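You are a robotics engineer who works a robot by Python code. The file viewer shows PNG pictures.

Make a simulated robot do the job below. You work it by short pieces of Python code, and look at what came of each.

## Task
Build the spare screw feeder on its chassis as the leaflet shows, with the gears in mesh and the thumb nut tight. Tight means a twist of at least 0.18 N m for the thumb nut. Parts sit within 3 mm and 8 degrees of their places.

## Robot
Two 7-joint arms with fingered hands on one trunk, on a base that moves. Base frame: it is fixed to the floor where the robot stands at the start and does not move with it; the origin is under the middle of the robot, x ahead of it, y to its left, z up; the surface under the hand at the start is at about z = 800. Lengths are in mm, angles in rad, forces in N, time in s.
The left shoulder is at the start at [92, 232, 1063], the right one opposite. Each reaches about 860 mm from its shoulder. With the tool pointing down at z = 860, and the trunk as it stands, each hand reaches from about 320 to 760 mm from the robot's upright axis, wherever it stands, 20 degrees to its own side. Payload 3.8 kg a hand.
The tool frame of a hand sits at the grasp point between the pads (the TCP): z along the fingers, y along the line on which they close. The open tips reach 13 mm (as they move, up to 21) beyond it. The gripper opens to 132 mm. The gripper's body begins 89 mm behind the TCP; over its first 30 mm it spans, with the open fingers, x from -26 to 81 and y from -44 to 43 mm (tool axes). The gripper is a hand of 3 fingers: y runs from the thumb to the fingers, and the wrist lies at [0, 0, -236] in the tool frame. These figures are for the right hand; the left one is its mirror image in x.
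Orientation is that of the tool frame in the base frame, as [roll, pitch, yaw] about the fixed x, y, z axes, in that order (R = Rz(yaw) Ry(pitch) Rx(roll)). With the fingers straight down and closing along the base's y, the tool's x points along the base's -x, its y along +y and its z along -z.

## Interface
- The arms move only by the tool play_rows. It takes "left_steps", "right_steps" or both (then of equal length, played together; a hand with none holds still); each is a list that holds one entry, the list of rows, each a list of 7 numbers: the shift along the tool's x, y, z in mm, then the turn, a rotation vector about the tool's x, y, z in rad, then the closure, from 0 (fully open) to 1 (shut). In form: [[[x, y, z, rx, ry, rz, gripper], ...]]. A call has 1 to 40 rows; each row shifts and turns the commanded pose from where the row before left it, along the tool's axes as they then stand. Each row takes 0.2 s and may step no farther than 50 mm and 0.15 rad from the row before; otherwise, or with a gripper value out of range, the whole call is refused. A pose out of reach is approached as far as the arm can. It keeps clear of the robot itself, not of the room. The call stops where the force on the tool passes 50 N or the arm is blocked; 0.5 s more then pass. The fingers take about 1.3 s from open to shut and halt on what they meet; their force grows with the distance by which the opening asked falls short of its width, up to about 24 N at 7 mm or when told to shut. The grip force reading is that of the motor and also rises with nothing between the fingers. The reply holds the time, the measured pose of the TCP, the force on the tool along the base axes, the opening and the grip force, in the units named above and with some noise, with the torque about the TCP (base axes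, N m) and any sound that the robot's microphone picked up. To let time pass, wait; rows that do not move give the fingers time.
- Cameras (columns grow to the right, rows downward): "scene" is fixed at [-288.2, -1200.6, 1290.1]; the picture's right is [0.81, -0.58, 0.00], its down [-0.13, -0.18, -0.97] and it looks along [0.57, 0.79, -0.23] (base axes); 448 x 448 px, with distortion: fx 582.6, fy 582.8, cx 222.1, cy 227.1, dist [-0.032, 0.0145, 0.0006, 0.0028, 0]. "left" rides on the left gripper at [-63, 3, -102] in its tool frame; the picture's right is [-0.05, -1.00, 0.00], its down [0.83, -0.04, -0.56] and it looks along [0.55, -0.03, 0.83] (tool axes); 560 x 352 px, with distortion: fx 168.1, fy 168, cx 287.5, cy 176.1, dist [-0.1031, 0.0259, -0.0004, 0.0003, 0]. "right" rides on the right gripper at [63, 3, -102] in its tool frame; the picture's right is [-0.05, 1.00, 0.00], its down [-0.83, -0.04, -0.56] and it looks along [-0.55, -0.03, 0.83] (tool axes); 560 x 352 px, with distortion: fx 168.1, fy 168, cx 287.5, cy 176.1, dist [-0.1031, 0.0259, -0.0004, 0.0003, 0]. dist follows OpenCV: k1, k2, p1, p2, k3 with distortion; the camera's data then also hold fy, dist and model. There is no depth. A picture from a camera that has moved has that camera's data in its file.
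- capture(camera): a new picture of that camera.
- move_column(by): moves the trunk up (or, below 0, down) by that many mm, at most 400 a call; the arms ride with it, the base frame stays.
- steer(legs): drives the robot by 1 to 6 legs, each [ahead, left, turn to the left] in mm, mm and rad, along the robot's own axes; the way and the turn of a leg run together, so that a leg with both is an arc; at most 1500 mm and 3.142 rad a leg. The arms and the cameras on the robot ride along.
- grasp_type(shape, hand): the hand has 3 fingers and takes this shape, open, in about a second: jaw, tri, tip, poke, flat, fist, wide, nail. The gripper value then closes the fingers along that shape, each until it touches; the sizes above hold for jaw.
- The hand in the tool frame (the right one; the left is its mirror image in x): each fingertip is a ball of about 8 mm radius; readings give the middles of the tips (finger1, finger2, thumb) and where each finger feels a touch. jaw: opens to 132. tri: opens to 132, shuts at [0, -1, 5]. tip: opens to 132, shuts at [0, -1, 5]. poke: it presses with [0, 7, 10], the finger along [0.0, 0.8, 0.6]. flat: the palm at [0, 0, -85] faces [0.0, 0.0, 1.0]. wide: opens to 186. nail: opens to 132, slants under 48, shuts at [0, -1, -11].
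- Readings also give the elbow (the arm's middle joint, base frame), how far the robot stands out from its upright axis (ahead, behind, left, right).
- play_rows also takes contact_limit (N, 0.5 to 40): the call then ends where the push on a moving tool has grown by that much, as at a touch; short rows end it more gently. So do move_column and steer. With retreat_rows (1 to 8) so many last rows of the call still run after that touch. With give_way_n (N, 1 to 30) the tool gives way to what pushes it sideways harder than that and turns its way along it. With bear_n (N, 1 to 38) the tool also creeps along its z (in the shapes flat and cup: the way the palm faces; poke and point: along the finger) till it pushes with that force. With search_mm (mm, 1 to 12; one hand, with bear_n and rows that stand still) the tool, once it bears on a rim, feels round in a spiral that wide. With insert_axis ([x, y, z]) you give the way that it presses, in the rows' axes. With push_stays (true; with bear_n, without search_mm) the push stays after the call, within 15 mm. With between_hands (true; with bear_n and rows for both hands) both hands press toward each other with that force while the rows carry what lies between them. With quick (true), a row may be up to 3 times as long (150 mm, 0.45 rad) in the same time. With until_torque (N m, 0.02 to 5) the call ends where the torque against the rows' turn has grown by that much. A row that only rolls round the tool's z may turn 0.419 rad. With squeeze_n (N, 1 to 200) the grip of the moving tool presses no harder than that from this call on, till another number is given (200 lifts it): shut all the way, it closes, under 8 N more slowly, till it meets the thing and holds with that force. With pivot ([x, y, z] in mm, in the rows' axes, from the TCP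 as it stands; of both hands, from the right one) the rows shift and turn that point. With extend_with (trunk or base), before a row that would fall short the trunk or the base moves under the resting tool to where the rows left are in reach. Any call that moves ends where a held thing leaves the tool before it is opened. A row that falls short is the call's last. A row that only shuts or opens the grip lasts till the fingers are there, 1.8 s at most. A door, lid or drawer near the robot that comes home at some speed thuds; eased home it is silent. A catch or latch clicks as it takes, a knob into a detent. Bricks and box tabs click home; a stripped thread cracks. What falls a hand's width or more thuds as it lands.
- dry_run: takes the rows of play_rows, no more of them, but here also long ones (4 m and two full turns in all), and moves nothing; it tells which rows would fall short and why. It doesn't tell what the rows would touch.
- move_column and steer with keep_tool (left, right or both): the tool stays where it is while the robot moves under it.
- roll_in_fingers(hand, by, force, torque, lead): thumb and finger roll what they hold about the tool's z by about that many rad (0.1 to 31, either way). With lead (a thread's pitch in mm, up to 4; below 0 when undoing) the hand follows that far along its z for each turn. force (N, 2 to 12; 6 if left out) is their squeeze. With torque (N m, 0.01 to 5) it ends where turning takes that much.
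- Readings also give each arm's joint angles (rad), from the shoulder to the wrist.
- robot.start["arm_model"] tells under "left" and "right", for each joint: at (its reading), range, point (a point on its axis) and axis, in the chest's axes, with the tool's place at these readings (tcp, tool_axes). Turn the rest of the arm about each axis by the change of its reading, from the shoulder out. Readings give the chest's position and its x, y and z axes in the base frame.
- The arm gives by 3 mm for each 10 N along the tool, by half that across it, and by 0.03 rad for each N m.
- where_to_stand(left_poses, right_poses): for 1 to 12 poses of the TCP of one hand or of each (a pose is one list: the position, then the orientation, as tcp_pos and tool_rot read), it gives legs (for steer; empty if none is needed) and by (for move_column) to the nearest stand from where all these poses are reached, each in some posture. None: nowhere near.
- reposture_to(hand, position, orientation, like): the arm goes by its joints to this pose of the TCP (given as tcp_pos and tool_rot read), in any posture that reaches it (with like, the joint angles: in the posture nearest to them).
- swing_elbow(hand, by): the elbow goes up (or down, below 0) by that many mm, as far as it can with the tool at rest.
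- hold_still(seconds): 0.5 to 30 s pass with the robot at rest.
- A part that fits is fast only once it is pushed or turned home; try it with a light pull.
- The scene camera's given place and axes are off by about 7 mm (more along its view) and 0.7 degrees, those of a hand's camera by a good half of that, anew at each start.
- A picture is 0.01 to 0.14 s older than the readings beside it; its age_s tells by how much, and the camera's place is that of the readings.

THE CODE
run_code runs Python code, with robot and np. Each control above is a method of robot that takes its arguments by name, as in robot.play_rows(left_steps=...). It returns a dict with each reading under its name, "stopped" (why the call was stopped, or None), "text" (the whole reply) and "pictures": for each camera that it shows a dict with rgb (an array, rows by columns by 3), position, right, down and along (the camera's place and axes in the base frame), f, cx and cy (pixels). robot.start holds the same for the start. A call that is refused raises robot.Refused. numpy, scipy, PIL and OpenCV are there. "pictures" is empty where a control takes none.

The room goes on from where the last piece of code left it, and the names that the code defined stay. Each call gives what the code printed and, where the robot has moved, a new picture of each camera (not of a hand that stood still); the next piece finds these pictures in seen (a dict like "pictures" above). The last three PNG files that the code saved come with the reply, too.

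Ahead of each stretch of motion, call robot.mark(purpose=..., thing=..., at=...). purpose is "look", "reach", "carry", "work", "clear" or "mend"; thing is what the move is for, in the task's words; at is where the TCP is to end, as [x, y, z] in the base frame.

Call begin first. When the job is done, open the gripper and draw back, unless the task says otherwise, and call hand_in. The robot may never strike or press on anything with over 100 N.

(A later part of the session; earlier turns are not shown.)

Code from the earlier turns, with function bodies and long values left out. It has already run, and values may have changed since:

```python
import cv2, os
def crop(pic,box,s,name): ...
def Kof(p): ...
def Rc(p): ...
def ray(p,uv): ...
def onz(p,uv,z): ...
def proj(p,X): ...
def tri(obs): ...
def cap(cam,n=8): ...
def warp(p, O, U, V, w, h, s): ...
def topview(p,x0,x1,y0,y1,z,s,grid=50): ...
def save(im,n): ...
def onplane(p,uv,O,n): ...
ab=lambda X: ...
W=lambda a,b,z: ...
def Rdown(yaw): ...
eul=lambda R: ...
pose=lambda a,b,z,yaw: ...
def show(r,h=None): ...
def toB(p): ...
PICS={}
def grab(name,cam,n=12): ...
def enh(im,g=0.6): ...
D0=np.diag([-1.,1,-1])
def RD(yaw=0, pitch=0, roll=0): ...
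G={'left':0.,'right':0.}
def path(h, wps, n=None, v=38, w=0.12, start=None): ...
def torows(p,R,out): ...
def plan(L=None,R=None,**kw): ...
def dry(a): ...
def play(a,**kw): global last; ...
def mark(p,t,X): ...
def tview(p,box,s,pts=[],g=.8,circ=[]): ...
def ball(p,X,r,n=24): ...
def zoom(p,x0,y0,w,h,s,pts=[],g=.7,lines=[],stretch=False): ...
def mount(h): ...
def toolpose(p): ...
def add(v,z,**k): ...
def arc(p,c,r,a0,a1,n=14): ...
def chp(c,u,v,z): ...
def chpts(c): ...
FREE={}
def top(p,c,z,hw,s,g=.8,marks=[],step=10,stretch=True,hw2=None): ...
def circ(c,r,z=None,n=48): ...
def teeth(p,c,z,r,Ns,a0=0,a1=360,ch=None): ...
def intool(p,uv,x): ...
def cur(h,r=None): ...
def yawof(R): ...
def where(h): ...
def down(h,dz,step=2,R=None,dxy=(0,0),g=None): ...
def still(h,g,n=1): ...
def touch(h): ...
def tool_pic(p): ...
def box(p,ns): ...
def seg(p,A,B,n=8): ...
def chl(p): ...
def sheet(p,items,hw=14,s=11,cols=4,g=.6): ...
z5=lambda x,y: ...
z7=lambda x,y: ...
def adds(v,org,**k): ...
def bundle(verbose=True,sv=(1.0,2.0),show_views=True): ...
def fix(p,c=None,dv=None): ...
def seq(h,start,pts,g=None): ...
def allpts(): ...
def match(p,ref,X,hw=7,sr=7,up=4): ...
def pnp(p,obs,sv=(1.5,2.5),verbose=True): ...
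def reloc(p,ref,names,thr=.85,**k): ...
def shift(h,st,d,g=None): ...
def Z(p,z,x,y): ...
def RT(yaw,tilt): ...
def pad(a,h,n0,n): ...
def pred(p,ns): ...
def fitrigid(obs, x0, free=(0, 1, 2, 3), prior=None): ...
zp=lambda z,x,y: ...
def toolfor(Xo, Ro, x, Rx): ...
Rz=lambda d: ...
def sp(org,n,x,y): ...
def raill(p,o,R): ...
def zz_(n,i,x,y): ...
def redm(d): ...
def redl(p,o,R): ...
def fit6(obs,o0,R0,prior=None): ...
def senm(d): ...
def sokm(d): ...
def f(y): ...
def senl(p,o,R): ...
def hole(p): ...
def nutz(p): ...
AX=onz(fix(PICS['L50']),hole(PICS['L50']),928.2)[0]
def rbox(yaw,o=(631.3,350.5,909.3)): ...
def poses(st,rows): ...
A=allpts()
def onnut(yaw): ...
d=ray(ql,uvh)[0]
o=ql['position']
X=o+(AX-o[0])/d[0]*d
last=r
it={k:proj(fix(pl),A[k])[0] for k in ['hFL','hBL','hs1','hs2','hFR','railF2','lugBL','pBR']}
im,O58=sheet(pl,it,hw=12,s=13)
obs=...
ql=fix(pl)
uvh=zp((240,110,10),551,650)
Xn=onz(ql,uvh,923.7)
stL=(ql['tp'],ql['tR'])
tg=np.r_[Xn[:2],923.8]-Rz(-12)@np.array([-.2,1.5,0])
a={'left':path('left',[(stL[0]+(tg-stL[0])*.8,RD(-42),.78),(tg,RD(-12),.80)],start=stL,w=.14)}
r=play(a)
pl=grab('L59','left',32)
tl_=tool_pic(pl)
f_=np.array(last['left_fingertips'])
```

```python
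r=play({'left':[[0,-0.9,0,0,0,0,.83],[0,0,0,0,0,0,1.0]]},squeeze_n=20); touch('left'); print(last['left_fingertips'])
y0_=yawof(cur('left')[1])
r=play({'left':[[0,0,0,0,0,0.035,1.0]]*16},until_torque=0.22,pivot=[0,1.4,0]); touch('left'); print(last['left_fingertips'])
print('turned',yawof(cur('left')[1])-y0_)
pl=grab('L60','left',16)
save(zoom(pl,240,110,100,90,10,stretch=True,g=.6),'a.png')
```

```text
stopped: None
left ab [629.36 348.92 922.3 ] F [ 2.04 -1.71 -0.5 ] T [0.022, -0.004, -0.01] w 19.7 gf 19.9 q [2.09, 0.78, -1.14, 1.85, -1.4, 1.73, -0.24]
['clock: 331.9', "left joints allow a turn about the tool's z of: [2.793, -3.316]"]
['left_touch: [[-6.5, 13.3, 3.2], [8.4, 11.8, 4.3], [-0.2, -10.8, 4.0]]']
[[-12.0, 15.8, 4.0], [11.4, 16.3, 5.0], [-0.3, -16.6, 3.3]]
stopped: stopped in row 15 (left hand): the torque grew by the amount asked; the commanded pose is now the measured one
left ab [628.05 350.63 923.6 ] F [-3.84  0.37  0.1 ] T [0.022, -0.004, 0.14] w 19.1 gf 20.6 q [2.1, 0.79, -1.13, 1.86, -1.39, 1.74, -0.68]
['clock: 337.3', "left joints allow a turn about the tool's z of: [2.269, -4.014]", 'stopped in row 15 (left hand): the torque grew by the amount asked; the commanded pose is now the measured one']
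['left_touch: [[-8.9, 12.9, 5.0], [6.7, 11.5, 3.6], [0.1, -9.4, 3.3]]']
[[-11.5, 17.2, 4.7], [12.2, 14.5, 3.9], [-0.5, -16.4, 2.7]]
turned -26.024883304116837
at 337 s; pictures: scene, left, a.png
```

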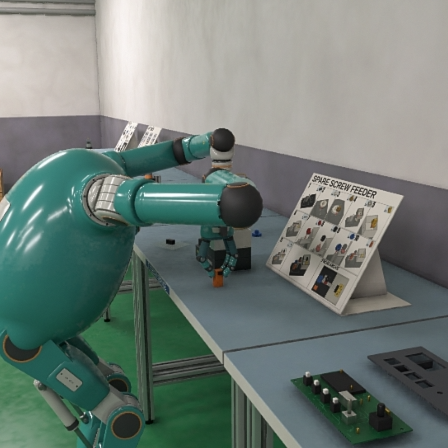

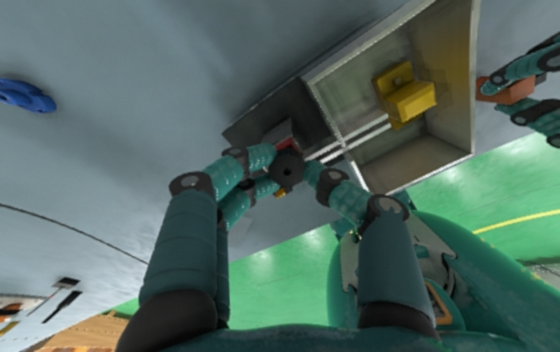

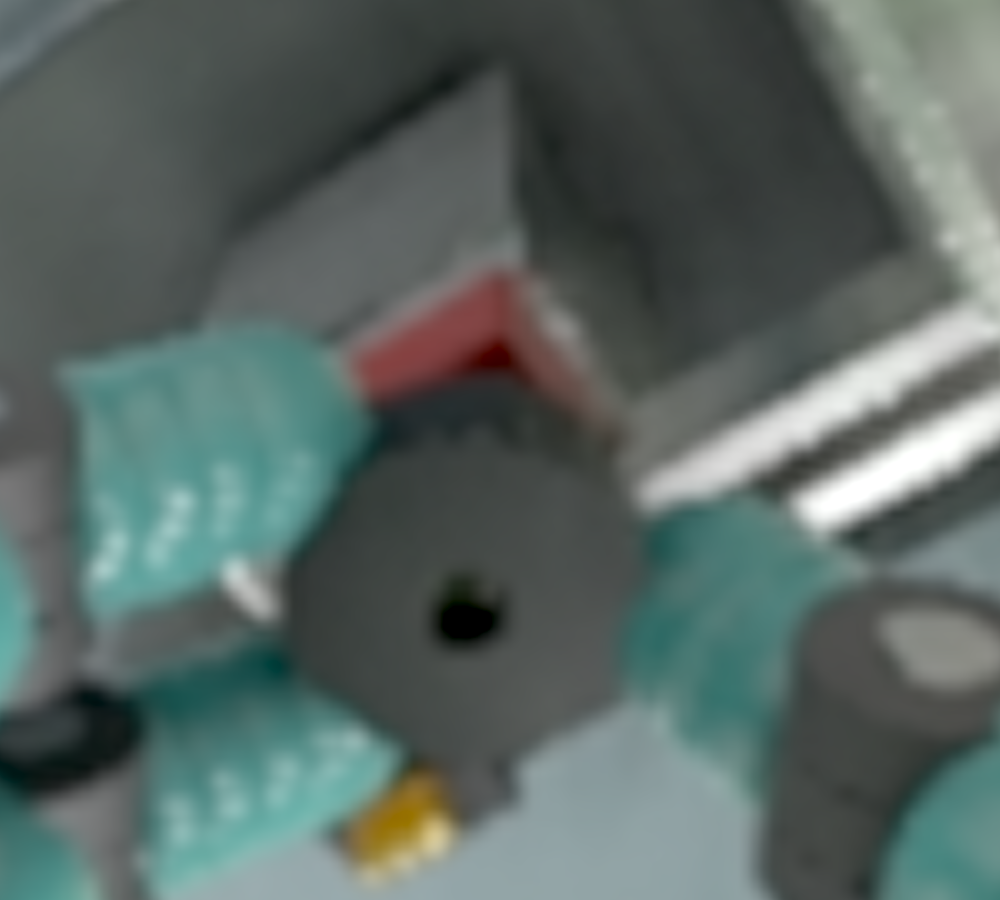

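```python
r=play(still('left',1.0,3),squeeze_n=24); T0=last['left_ft_torque'][2]; print(T0,last['left_fingertips'])
y0_=yawof(cur('left')[1])
r=play({'left':[[0,0,0,0,0,0.045,1.0]]*6},until_torque=float(max(0.1,0.27-T0)),pivot=[0,1.4,0]); touch('left'); print(last['left_fingertips'])
print('turned',yawof(cur('left')[1])-y0_)
pl=grab('L61','left',16)
save(zoom(pl,240,110,100,90,10,stretch=True,g=.6),'a.png')
```

```text
stopped: None
left ab [627.95 350.61 923.6 ] F [-2.54  0.53  0.6 ] T [0.023, 0.027, 0.15] w 18.6 gf 23.8 q [2.1, 0.79, -1.13, 1.86, -1.39, 1.74, -0.68]
['clock: 337.9', "left joints allow a turn about the tool's z of: [2.269, -4.014]"]
0.15 [[-11.5, 17.2, 4.7], [12.2, 14.5, 3.9], [-0.5, -16.4, 2.7]]
stopped: stopped in row 4 (left hand): the torque grew by the amount asked; the commanded pose is now the measured one
left ab [627.35 351.27 923.3 ] F [-1.83 -0.51  0.1 ] T [0.049, -0.028, 0.26] w 18.1 gf 23.8 q [2.09, 0.78, -1.12, 1.86, -1.39, 1.75, -0.79]
['clock: 339.2', "left joints allow a turn about the tool's z of: [2.094, -3.84]", 'stopped in row 4 (left hand): the torque grew by the amount asked; the commanded pose is now the measured one']
['left_touch: [[-9.2, 12.9, 4.9], [7.4, 10.5, 3.4], [0.9, -11.6, 3.7]]']
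[[-11.5, 17.2, 4.7], [11.6, 13.1, 4.2], [-0.5, -16.4, 2.7]]
turned -6.614979737819141
at 339 s; pictures: scene, left, a.png
```

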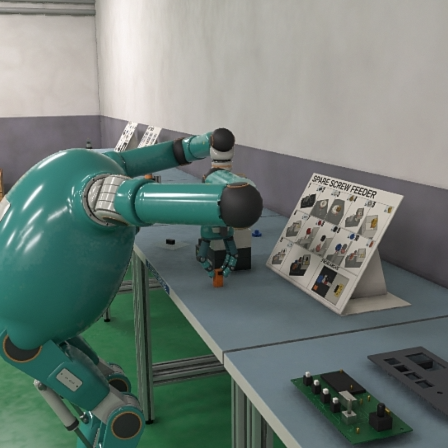

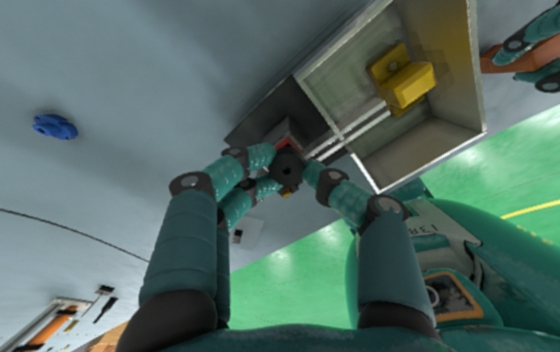

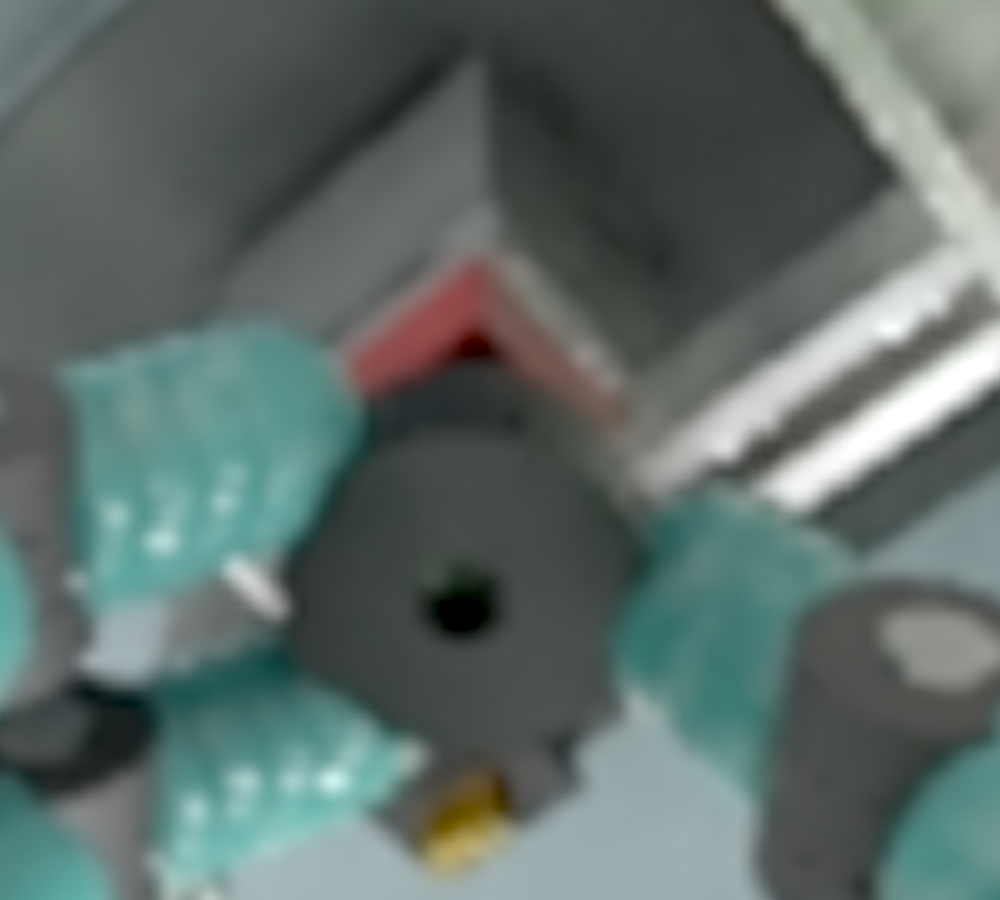

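```python
reloc(pl,PICS['L58'],['hFL','hBL','hs1','hs2','hFR','railF2','gBL'],thr=.8)
reloc(PICS['L60'],PICS['L58'],['hFL','hBL','hs1','hs2','hFR','railF2','gBL'],thr=.8)
def blue(p,X,r_=25):
    c=proj(fix(p),X)[0]; f=p['rgbf']; m=(f[...,2]>f[...,0]*1.7+8)&(f[...,2]>f[...,1]*1.35)
    yy,xx=np.mgrid[:352,:560]; m&=np.hypot(xx-c[0],yy-c[1])<r_
    return (np.array([xx[m].mean(),yy[m].mean()]),m.sum()) if m.sum()>30 else (None,0)
ob=[]; ims=[]; ZW={}
for n,p in PICS.items():
    if p['cam']=='scene': continue
    q=fix(p); X=np.array([835,590,806]); d=X-q['position']
    if d@q['along']>0.3*np.linalg.norm(d):
        uv=proj(q,X)[0]
        if 15<uv[0]<545 and 15<uv[1]<337:
            c,m=blue(p,X,40)
            if m: print(n,c.round(1),m,np.linalg.norm(d).round(),onz(q,c,806).round(1))
```

```text
[('hFL', 0.86), ('hBL', 0.97), ('hs1', 0.97), ('hs2', 0.98), ('hFR', 0.94), ('railF2', 0.99), ('gBL', 0.97)]
dv [2.   0.29 0.49 0.52 1.41 5.51] res [[-0.0, -0.2], [0.0, 0.0], [-0.1, -0.2], [0.1, -0.1], [0.2, -0.1], [0.0, 0.0], [-0.3, 0.9]] 
 tcp [629.55 351.78 924.34] yaw -44.50 [-0.0027, 0.0098, -0.9999]
[('hFL', 0.46), ('hBL', 0.9), ('hs1', 0.95), ('hs2', 0.95), ('hFR', 0.95), ('railF2', 0.99), ('gBL', 0.9)]
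dv [ 1.91 -0.11  2.96  4.96  0.7   1.33] res [[-0.4, -3.3], [0.8, 0.3], [0.8, -0.1], [-0.2, -0.0], [0.0, 0.1], [-0.7, 2.5]] 
 tcp [630.89 351.35 925.24] yaw -38.10 [-0.0021, 0.0107, -0.9999]
L12 [235.7 245.8] 283 283.0 [847.7 592.8 806. ]
R12 [480.4 222. ] 239 478.0 [845.9 595.5 806. ]
L13 [235.4 245.7] 277 284.0 [848.2 592.4 806. ]
L14 [235.3 245.6] 282 283.0 [848.2 592.9 806. ]
R15 [496.2 194.8] 301 475.0 [842.7 593.3 806. ]
L15 [226.9 280.3] 275 263.0 [850.3 591.1 806. ]
L16 [227.  280.7] 267 263.0 [849.9 591.3 806. ]
R17 [530.7 229.3] 287 601.0 [841.6 593.6 806. ]
R24 [518.4 202.3] 1061 307.0 [847.1 596.9 806. ]
R25 [535.3 214.9] 1260 303.0 [847.3 597.7 806. ]
R26 [535.1 213.6] 1257 303.0 [846.7 595.8 806. ]
R27 [518.6 208.6] 1013 307.0 [847.5 598.5 806. ]
R28 [517.  207.6] 992 307.0 [846.1 596.4 806. ]
R29 [485.4 190.9] 619 320.0 [846.5 595.9 806. ]
R43 [405.4 206. ] 159 426.0 [841.6 592.9 806. ]
R44 [410.8 208.2] 173 424.0 [843.9 594.9 806. ]
R45 [416.1 214.9] 187 412.0 [843.9 595.  806. ]
R46 [416.6 214.8] 192 413.0 [845.5 595.7 806. ]
R47 [413.4 217.9] 175 421.0 [845.8 595.7 806. ]
R48 [413.  218.4] 181 420.0 [846.  594.5 806. ]
R49 [412.3 219. ] 173 419.0 [847.  595.7 806. ]
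R50 [417.2 232.8] 204 410.0 [845.7 595.8 806. ]
R51 [417.1 232.2] 208 411.0 [845.6 595.9 806. ]
R52 [416.8 226.6] 207 412.0 [845.8 596.5 806. ]
R53 [415.5 224.4] 198 412.0 [845.4 595.  806. ]
R54 [418.9 223.4] 198 410.0 [844.5 595.3 806. ]
R55 [419.3 223. ] 202 409.0 [845.1 595.9 806. ]
L52 [328.1 258.2] 129 431.0 [843.1 594.  806. ]
L53 [328.1 258.1] 130 431.0 [844.5 593.3 806. ]
L58 [ 83.7 156.2] 499 389.0 [849.  595.5 806. ]
L60 [32.7 98.8] 881 383.0 [848.8 597.9 806. ]
L61 [ 54.6 126.6] 794 388.0 [851.8 598.4 806. ]
at 339 s; pictures: none, as the robot has not moved
```

```python
Wc=np.array([847,595,806.])
ims=[]
for n in ['L12','L16','R25','R29','L58','R55']:
    t=top(PICS[n],Wc,807,28,8,g=.7); cv2.putText(t,n,(200,440),0,.5,(255,255,0),1); ims.append(t)
save(np.vstack([np.hstack(ims[:3]),np.hstack(ims[3:])]),'a.png')
ims=[]
for n,hw in [('L12',16),('L16',16),('R25',32),('R29',26),('L58',22),('L60',32)]:
    p=PICS[n]; c=proj(fix(p),Wc)[0]; t=zoom(p,int(c[0])-hw,int(c[1])-hw,2*hw,2*hw,448/(2*hw)+1e-6,stretch=True,g=.6)[:448,:448]; cv2.putText(t,n,(4,14),0,.5,(255,255,0),1); ims.append(t)
save(np.vstack([np.hstack(ims[:3]),np.hstack(ims[3:])]),'b.png')
ims=[]
for n in ['R50','L53','L47','R43']:
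    t=top(PICS[n],(525,572),804,85,3.2,g=.8,step=20); cv2.putText(t,n,(200,530),0,.5,(255,255,0),1); ims.append(t)
save(np.vstack([np.hstack(ims[:2]),np.hstack(ims[2:])]),'c.png')
```

```text
at 339 s; pictures: a.png, b.png, c.png
```

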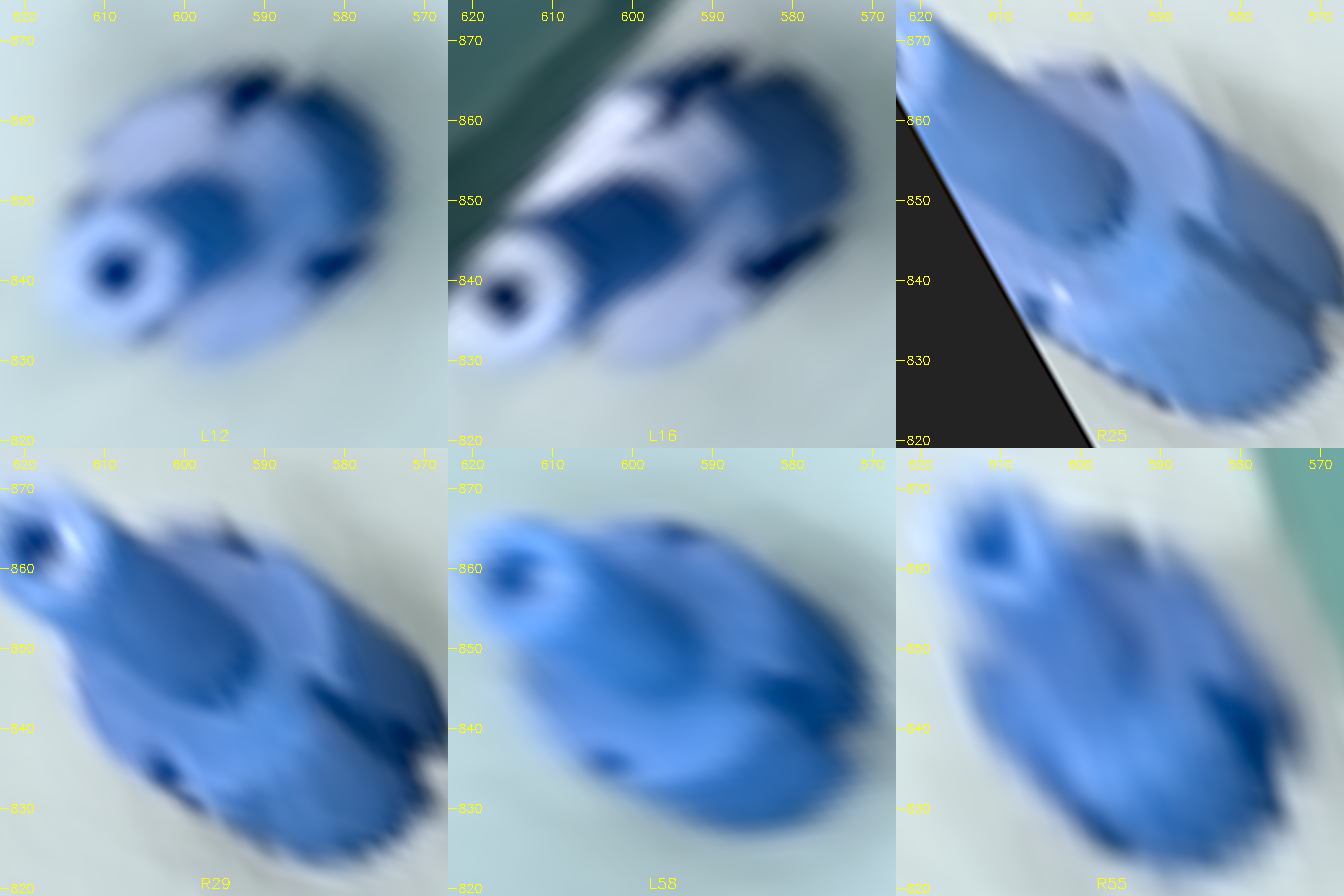

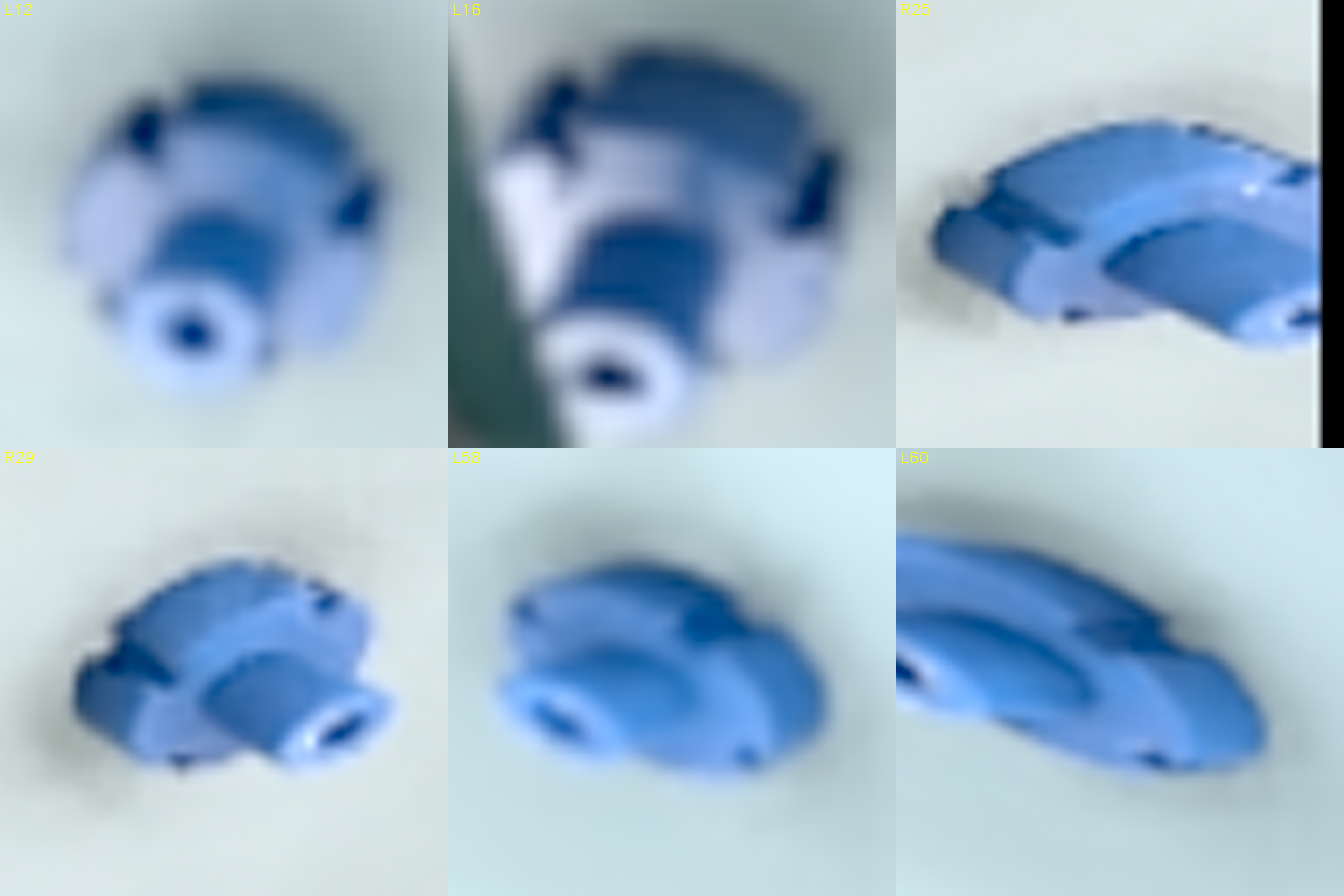

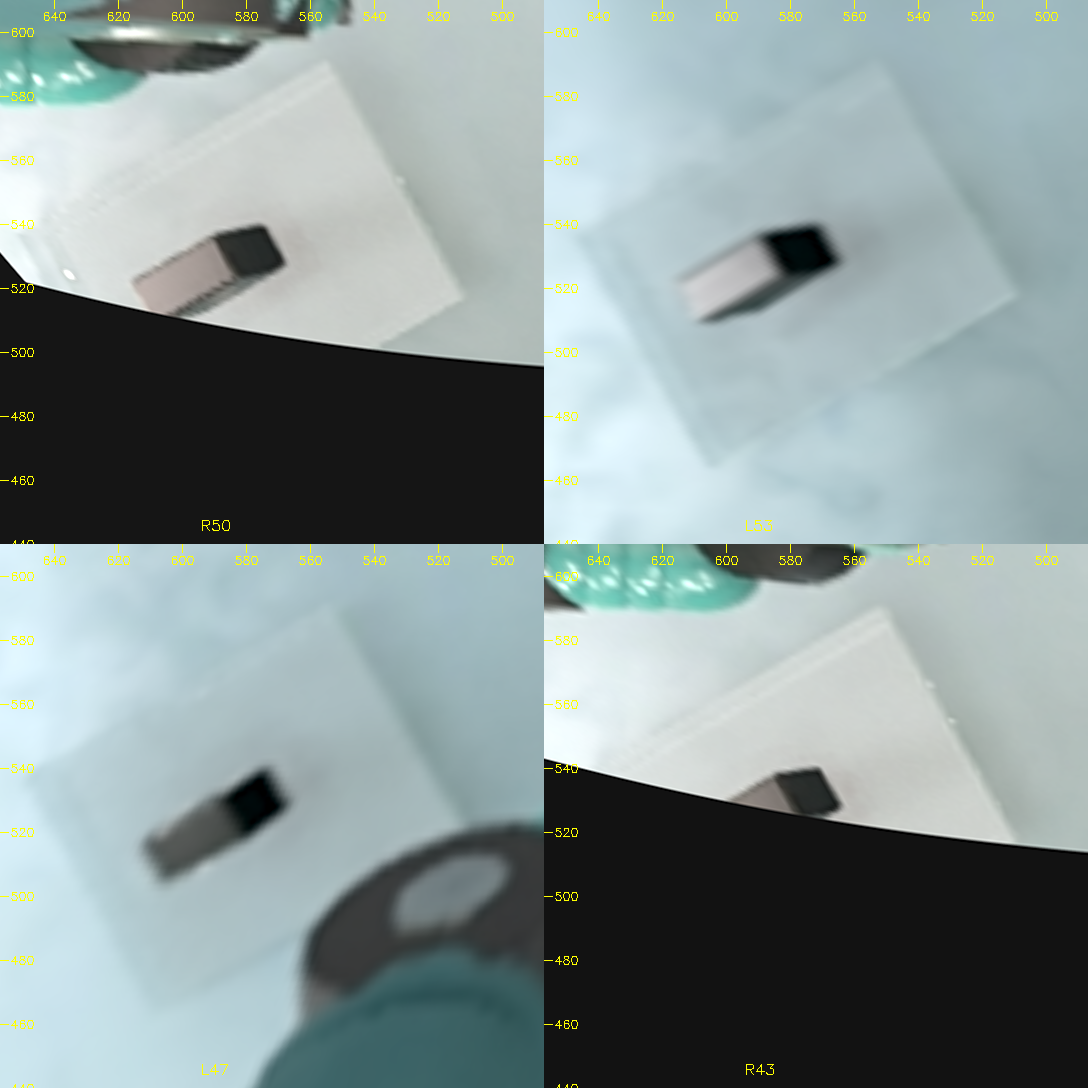

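```python
def zb_(n,hw,i,x,y):
    p=PICS[n]; c=proj(fix(p),Wc)[0]; s_=448/(2*hw); return fix(p),np.array([int(c[0])-hw+(x-(i%3)*448)/s_,int(c[1])-hw+(y-(i//3)*448)/s_])
print('hub hole',tri([zb_('L12',16,0,192,332),zb_('L16',16,1,607,376),zb_('R29',26,3,340,728),zb_('L58',22,4,553,720)]))
print('notch -b inner top',tri([zb_('L12',16,0,338,222),zb_('L16',16,1,793,226),zb_('R25',32,2,1075,240),zb_('R29',26,3,168,680),zb_('L58',22,4,692,634)]))
WH=tri([zb_('L12',16,0,192,332),zb_('L16',16,1,607,376),zb_('R29',26,3,340,728),zb_('L58',22,4,553,720)])[0]
ims=[]
for n,hw in [('L12',18),('R25',36),('R29',28)]:
    p=PICS[n]; c=proj(fix(p),Wc)[0]; q=fix(p); L=[proj(q,circ(WH,r_,z_)) for r_,z_ in [(7.5,WH[2]),(7.5,809),(16.5,809),(16.5,800.7)]]
    ims.append(zoom(p,int(c[0])-hw,int(c[1])-hw,2*hw,2*hw,448/(2*hw)+1e-6,stretch=True,g=.6,lines=L)[:448,:448])
ims2=[zoom(PICS[n],240,120,90,90,448/90+1e-6,stretch=True)[:448,:448] for n in ('L8','R8','L6')]
save(np.vstack([np.hstack(ims),np.hstack(ims2)]),'a.png')
q=fix(PICS['L36']); print('post shoulder'); 
ims=[]
for n in ('R44','R55','L55'):
    p=PICS[n]; q=fix(p); c=proj(q,FREE['post']-[0,0,8])[0]; L=[proj(q,circ(FREE['post'],r_,z_)) for r_,z_ in [(2.5,909.1),(2.5,893),(7.5,893)]]
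    ims.append(zoom(p,int(c[0])-20,int(c[1])-20,40,40,448/40+1e-6,stretch=True,lines=L)[:448,:448])
save(np.hstack(ims),'b.png')
```

```text
hub hole (array([847.97, 596.28, 820.11]), [0.40316783673819695, 0.9503027541781507, 1.0981212949417039, 0.9225632801227257])
notch -b inner top (array([843.34, 581.77, 809.18]), [0.43440027255207114, 0.7502797147554839, 1.7252352223381748, 1.1425997082603614, 0.8529198693640662])
post shoulder
at 339 s; pictures: a.png, b.png
```

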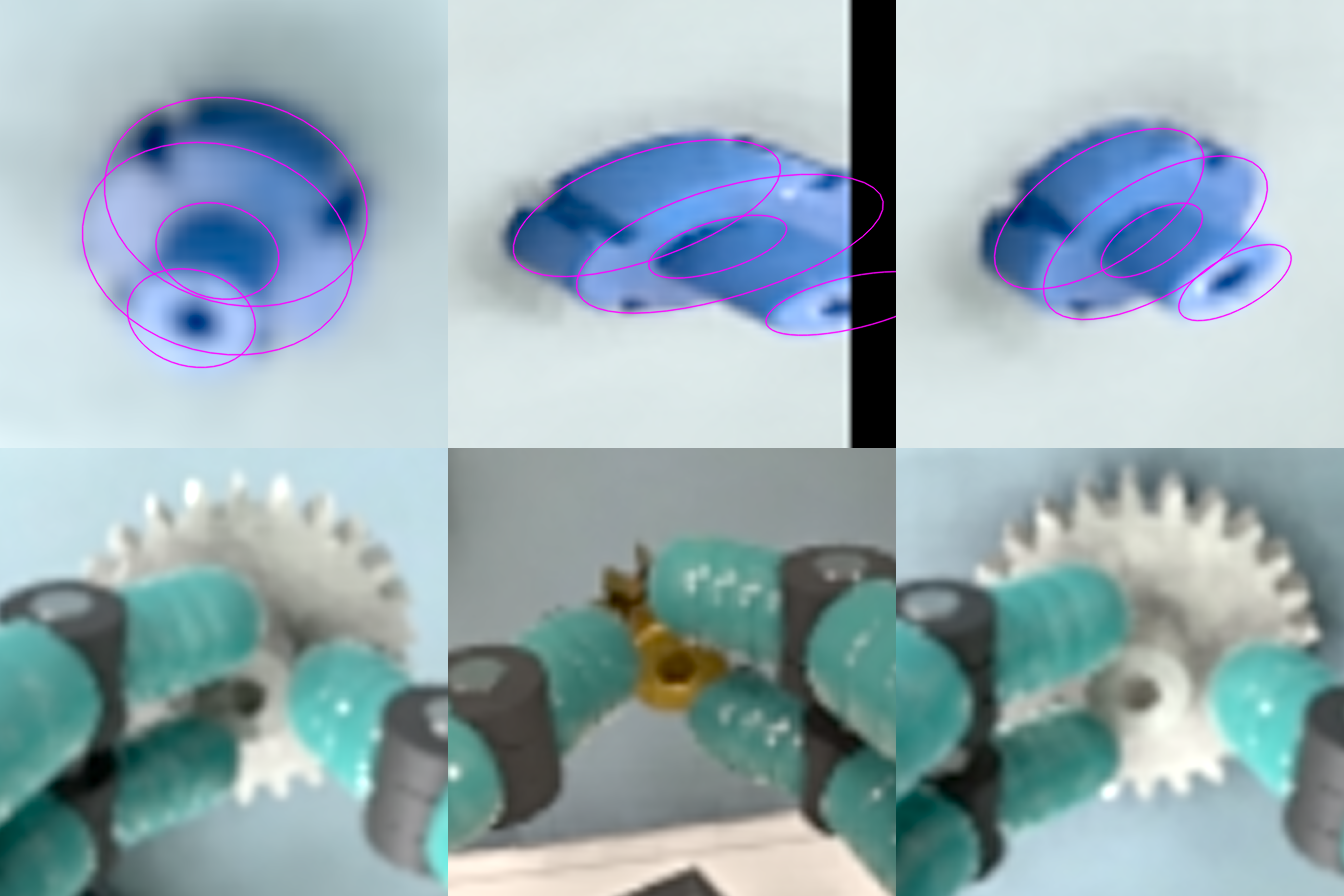

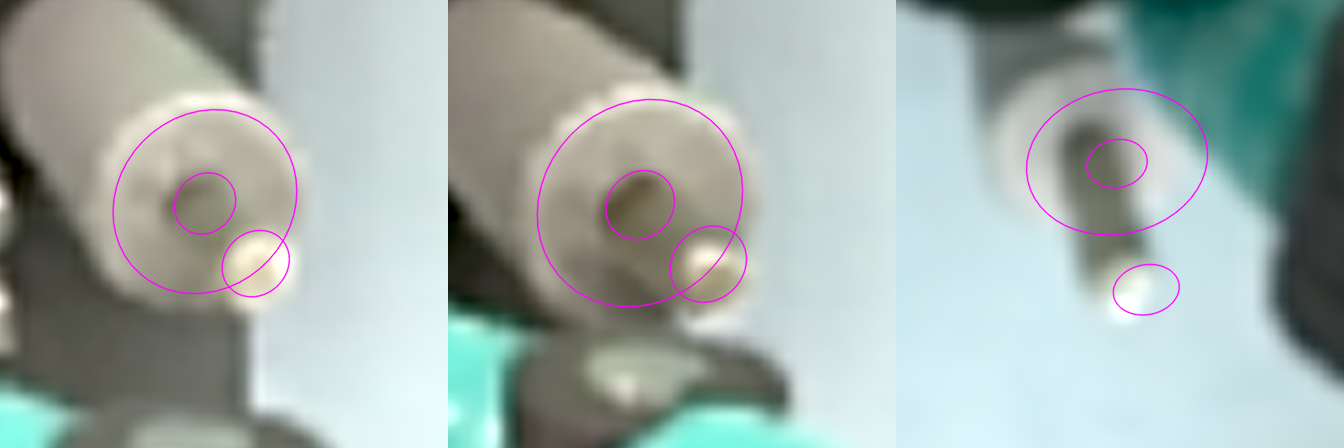

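```python
for n in ('L5','L6','L7','L8','R5','R6','R7','R8'): print(n,fix(PICS[n])['tp'].round(1),round(yawof(fix(PICS[n])['tR']),1))
p=PICS['L5']; q=fix(p); c=proj(q,FREE['wh'])[0]
ims=[]
for n in ('L4b','L5'):
    p=PICS[n]; q=fix(p); c=proj(q,FREE['wh']-[0,0,8])[0]; L=[proj(q,circ(FREE['wh'],r_,z_)) for r_,z_ in [(7,817.1),(7,807)]]
    ims.append(zoom(p,int(c[0])-35,int(c[1])-35,70,70,8,stretch=True,lines=L))
save(np.hstack(ims),'a.png')
ql=fix(pl); stL=(ql['tp'],ql['tR'])
for yw_ in (-45,-15,30,-105):
    a={'left':path('left',[(stL[0]+[0,0,30],RD(-44)),((740,480,940),RD(yw_)),((WH[0],WH[1],870),RD(yw_)),((WH[0],WH[1],822),RD(yw_))],start=stL)}
    print(yw_); dry(a)
```

```text
L5 [786.  410.2 822.2] 55.3
L6 [785.4 410.7 821.6] 55.2
L7 [785.7 411.  824.3] 55.1
L8 [771.7 400.5 891.1] 55.2
R5 [667.4 166.  848.6] -49.7
R6 [669.  164.  822.3] -50.0
R7 [669.  166.1 821.7] -50.1
R8 [613.7 112.9 890.3] -8.1
-45
dry: 13 rows; every row is in reach
left fingertips at the last pose, as now bent (base frame): [[999.0, 339.0, 816.0], [984.0, 358.0, 817.0], [965.0, 333.0, 818.0]]
-15
dry: 13 rows; every row is in reach
left fingertips at the last pose, as now bent (base frame): [[998.0, 349.0, 816.0], [975.0, 358.0, 817.0], [970.0, 327.0, 818.0]]
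30
dry: 19 rows; every row is in reach
left fingertips at the last pose, as now bent (base frame): [[986.0, 361.0, 816.0], [964.0, 351.0, 817.0], [983.0, 326.0, 818.0]]
-105
dry: 17 rows; every row is in reach
left fingertips at the last pose, as now bent (base frame): [[987.0, 322.0, 816.0], [996.0, 345.0, 817.0], [965.0, 349.0, 818.0]]
at 339 s; pictures: scene, a.png
```

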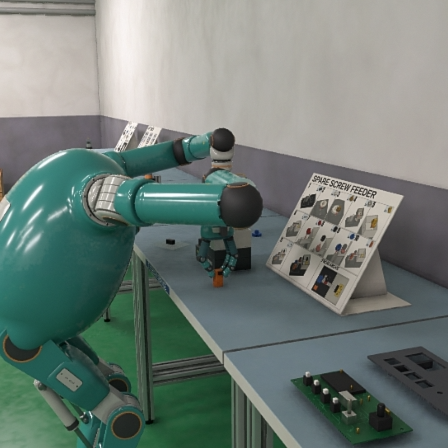

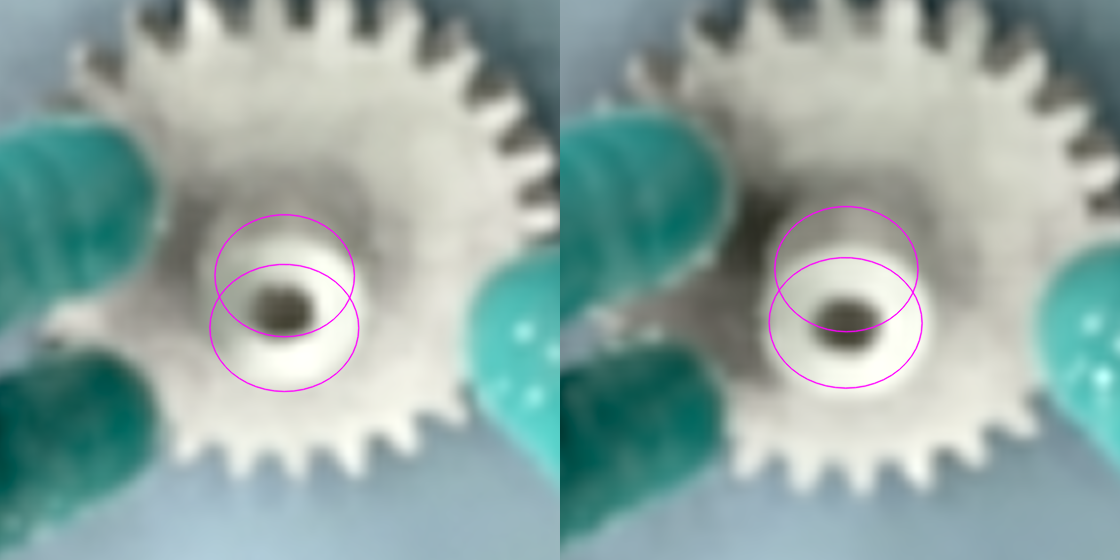

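```python
print('gear hub in the grip',onz(tool_pic(PICS['L8']),np.array([240+245/4.978,120+247/4.978]),-4.4))
mark('clear','thumb nut',(630,352,955))
r=play(still('left',.78,1),squeeze_n=10); touch('left')
stL=cur('left'); stR=cur('right'); p0,R0=stL
RW=RD(-107); hW=np.r_[WH[:2],846]-Rz(-107)@np.array([0,2.3,0])
wL=[(p0+[0,0,9],R0,.78),(p0+[2,3,28],RD(-47),.78),((690,420,962),RD(-62),.77),((800,545,930),RD(-95),.75),(hW+[-2,-3,22],RD(-106),.75),(hW,RW,.75)]
wR=[(stR[0]+[0,0,10],stR[1]),(stR[0]+[-2,6,36],RD(-78)),((526,205,902),RD(-45)),((525,262,908),RD(-12))]
a=plan(L=wL,R=wR,v=34); dry(a)
```

```text
gear hub in the grip [ 0.17 -0.53 -4.4 ]
stopped: None
left ab [627.63 351.03 923.3 ] F [-0.63  0.03  1.1 ] T [-0.018, 0.026, 0.01] w 29.2 gf 0.1 q [2.09, 0.78, -1.12, 1.86, -1.39, 1.75, -0.8]
['clock: 340.5', "left joints allow a turn about the tool's z of: [2.094, -3.84]"]
[]
dry: 13 rows; every row is in reach
left fingertips at the last pose, as now bent (base frame): [[989.0, 323.0, 840.0], [1001.0, 344.0, 840.0], [957.0, 357.0, 841.0]]
right fingertips at the last pose, as now bent (base frame): [[573.0, 130.0, 902.0], [594.0, 118.0, 902.0], [568.0, 95.0, 903.0]]
at 340 s; pictures: scene, left
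```

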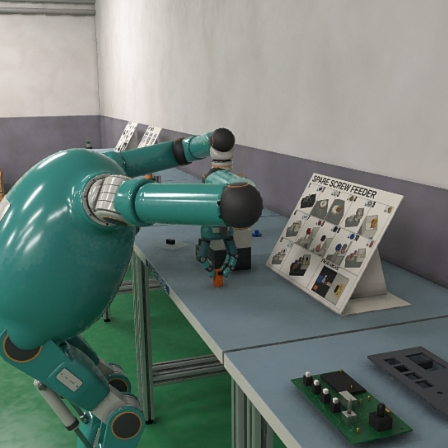

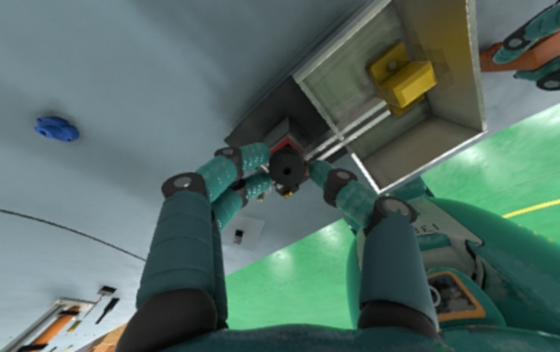

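```python
hW=np.r_[WH[:2],846]-Rz(-107)@np.array([0,1.5,0])
wL=[(p0+[0,0,9],R0,.78),(p0+[2,3,28],RD(-47),.78),((690,420,962),RD(-62),.77),((800,545,930),RD(-95),.76),(hW+[-2,-3,22],RD(-106),.76),(hW,RW,.76)]
wR=[(stR[0]+[0,0,10],stR[1]),(stR[0]+[-3,4,45],RD(-76)),((524,175,935),RD(-45)),((522,262,942),RD(-8))]
a=plan(L=wL,R=wR,v=31); dry(a)
mark('reach','blue wheel',(hW[0],hW[1],825))
r=play(a); where('left'); where('right'); touch('right')
pl=grab('L62','left',24); pr=grab('R59','right',24)
tl_=tool_pic(pl); zt=WH[2]-fix(pl)['tp'][2]
save(np.hstack([top(tl_,(0,0),zt,26,12,g=.6,marks=[[(0,0)],circ((0,1.5,0),7.3)]),top(tl_,(0,0),zt-11.4,26,12,g=.6,marks=[[(0,0)],circ((0,1.5,0),16.5)])]),'a.png')
save(zoom(pr,230,110,200,130,6,stretch=True),'b.png')
```

```text
dry: 15 rows; every row is in reach
left fingertips at the last pose, as now bent (base frame): [[989.0, 322.0, 840.0], [1001.0, 343.0, 840.0], [958.0, 357.0, 841.0]]
right fingertips at the last pose, as now bent (base frame): [[568.0, 130.0, 936.0], [590.0, 120.0, 936.0], [566.0, 95.0, 937.0]]
stopped: None
left ab [847.15 597.01 844.9 ] F [-0.91  0.26 -0.5 ] T [-0.019, -0.005, -0.02] w 33.0 gf 0.1 q [1.95, 1.0, -1.23, 1.08, -1.55, 1.63, -2.93]
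right ab [522.46 261.74 940.3 ] F [-0.1  -0.76 -0.3 ] T [-0.018, 0.026, -0.02] w 17.7 gf 12.3 q [2.13, 0.96, -0.99, 2.29, 1.96, -1.74, 0.43]
['clock: 344.0', "left joints allow a turn about the tool's z of: [0.0, -5.934]", "right joints allow a turn about the tool's z of: [2.967, -3.491]"]
left tcp [846.02 597.84 844.86] yaw -106.96 z axis [-0.003, 0.0, -1.0] tips [[-11.3, 23.8, 4.7], [12.4, 22.6, 4.7], [-0.3, -24.8, 4.4]]
right tcp [521.85 261.62 940.77] yaw -7.86 z axis [0.0012, 0.0008, -1.0] tips [[11.2, 16.2, 5.3], [-11.5, 16.2, 5.4], [-0.3, -17.6, 3.8]]
['right_touch: [[8.5, 11.5, 4.8], [-8.0, 11.8, 4.7], [0.1, -10.0, 3.4]]']
at 344 s; pictures: scene, right, left, a.png, b.png
```

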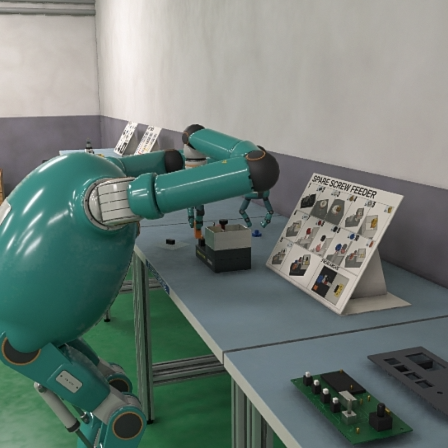

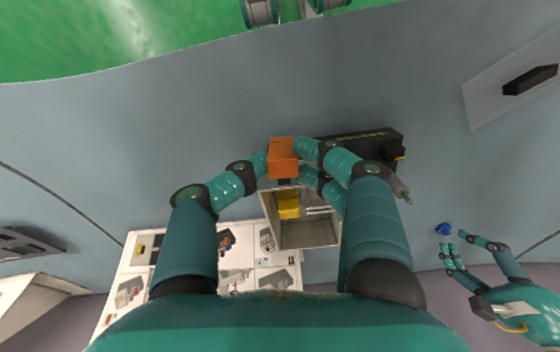

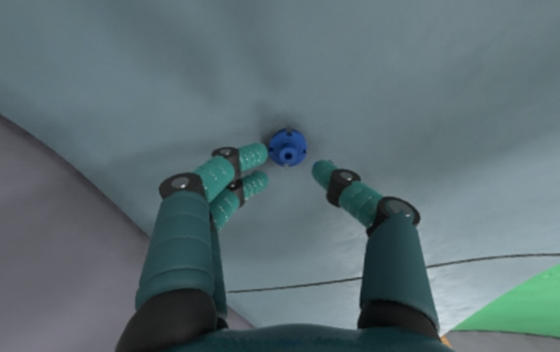

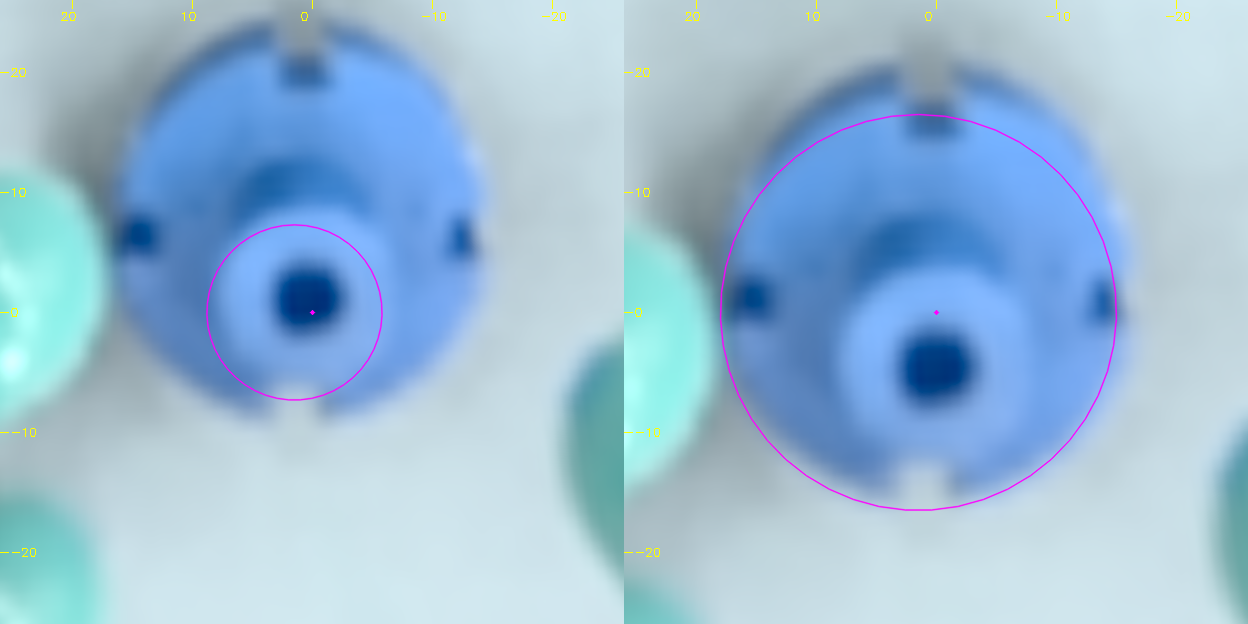

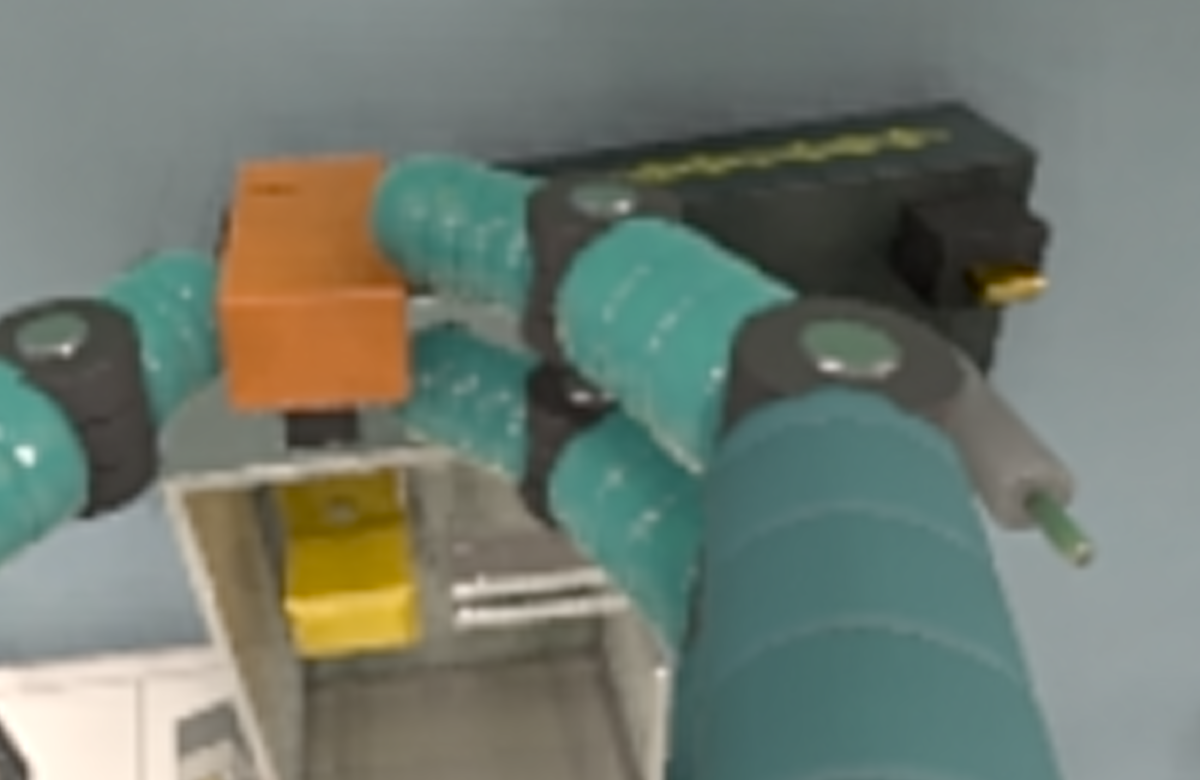

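```python
ql=fix(pl); stL=(ql['tp'],ql['tR']); T=ql['tR']@D0
tg=ql['tp']+T@np.array([1.1,0.4-2.2,0]); 
pts=[((tg[0],tg[1],z_),RW) for z_ in (839,832,829)]
a=seq('left',stL,pts,g=.89); a['left'][0][6]=.84
r=play(a)
pl=grab('L63','left',24); tl_=tool_pic(pl); zt=WH[2]-fix(pl)['tp'][2]; f_=np.array(last['left_fingertips']); print(f_,zt)
save(np.hstack([top(tl_,(0,0),zt,26,12,g=.6,marks=[[(0,0)],circ((0,2.2,0),7.3)]+[circ((-t[0],t[1],0),8) for t in f_]),top(tl_,(0,0),zt-11.4,26,12,g=.6,marks=[[(0,0)],circ((0,2.2,0),16.5)])]),'a.png')
```

```text
stopped: None
left ab [844.8  596.14 829.8 ] F [ 0.01 -0.41  0.  ] T [-0.012, 0.007, -0.02] w 18.5 gf 6.7 q [1.91, 1.0, -1.24, 1.09, -1.55, 1.59, -2.92]
['clock: 345.1', "left joints allow a turn about the tool's z of: [0.0, -5.934]"]
[[-11.5  15.6   4.5]
 [ 12.2  15.6   4.4]
 [ -0.6 -16.4   3.4]] -8.59853082821337
at 345 s; pictures: scene, left, a.png
```

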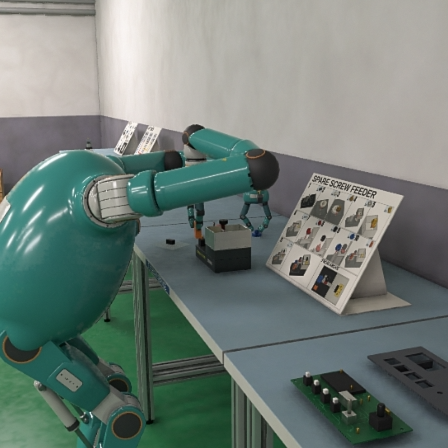

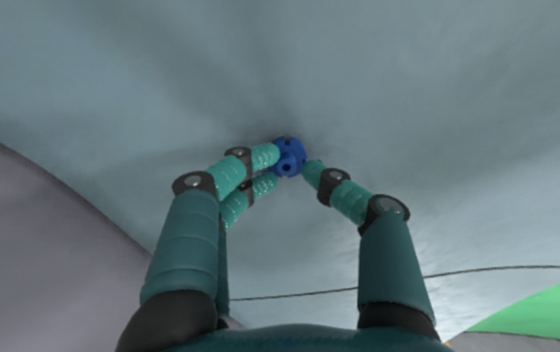

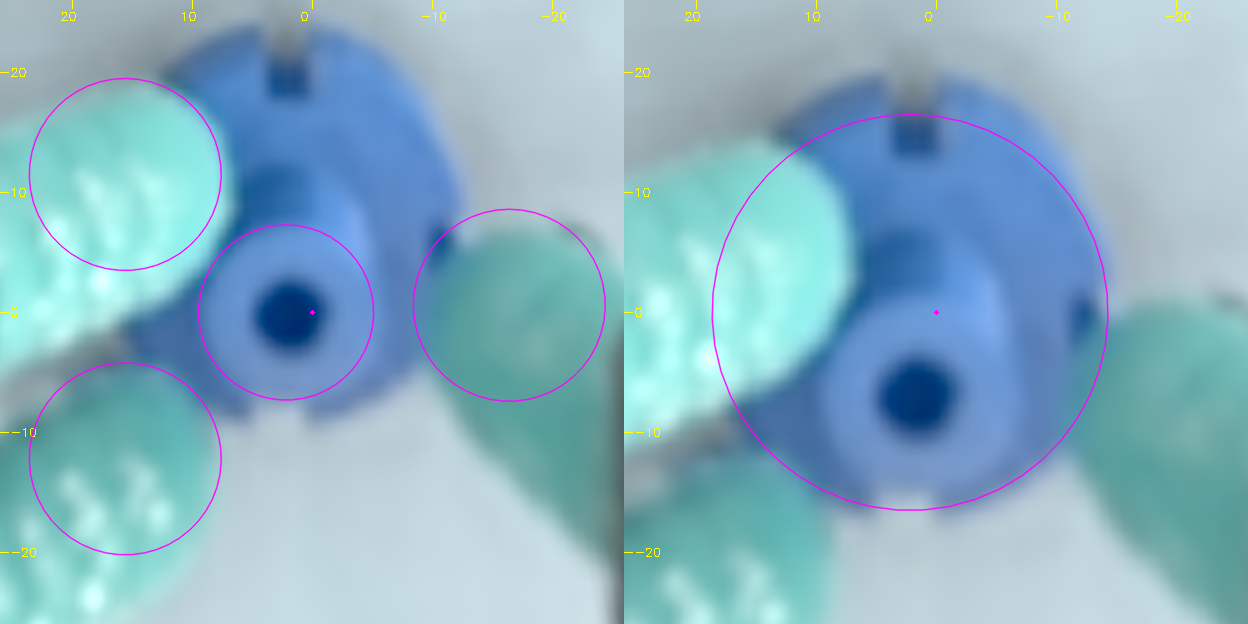

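```python
a={'left':[[0,0,2.5,0,0,0,.89]]*2+[[0,0,1.0,0,0,0,.89]]*6+[[0,0,-3.9,0,0,0,.89]]}
r=play(a,contact_limit=1.5,retreat_rows=1); touch('left'); where('left')
pl=grab('L64','left',24); tl_=tool_pic(pl); zt=-5; f_=np.array(last['left_fingertips'])
save(np.hstack([top(tl_,(0,0),zt,26,12,g=.6,marks=[[(0,0)],circ((0,2.2,0),7.3)]+[circ((-t[0],t[1],0),8) for t in f_]),top(tl_,(0,0),zt-11.4,26,12,g=.6,marks=[[(0,0)],circ((0,2.2,0),16.5)])]),'a.png')
```

```text
stopped: None
left ab [844.6  594.63 828.7 ] F [-0.18  0.26  0.3 ] T [0.041, 0.001, -0.05] w 12.9 gf 0.0 q [1.91, 1.0, -1.24, 1.09, -1.55, 1.59, -2.92]
['clock: 347.0', "left joints allow a turn about the tool's z of: [0.0, -5.934]", 'a touch in row 3; it went on from row 9']
[]
left tcp [844.77 596.83 828.27] yaw -106.92 z axis [-0.0012, -0.0001, -1.0] tips [[-11.5, 15.6, 4.5], [11.4, 15.4, 6.2], [0.1, -16.2, 3.8]]
at 347 s; pictures: scene, left, a.png
```

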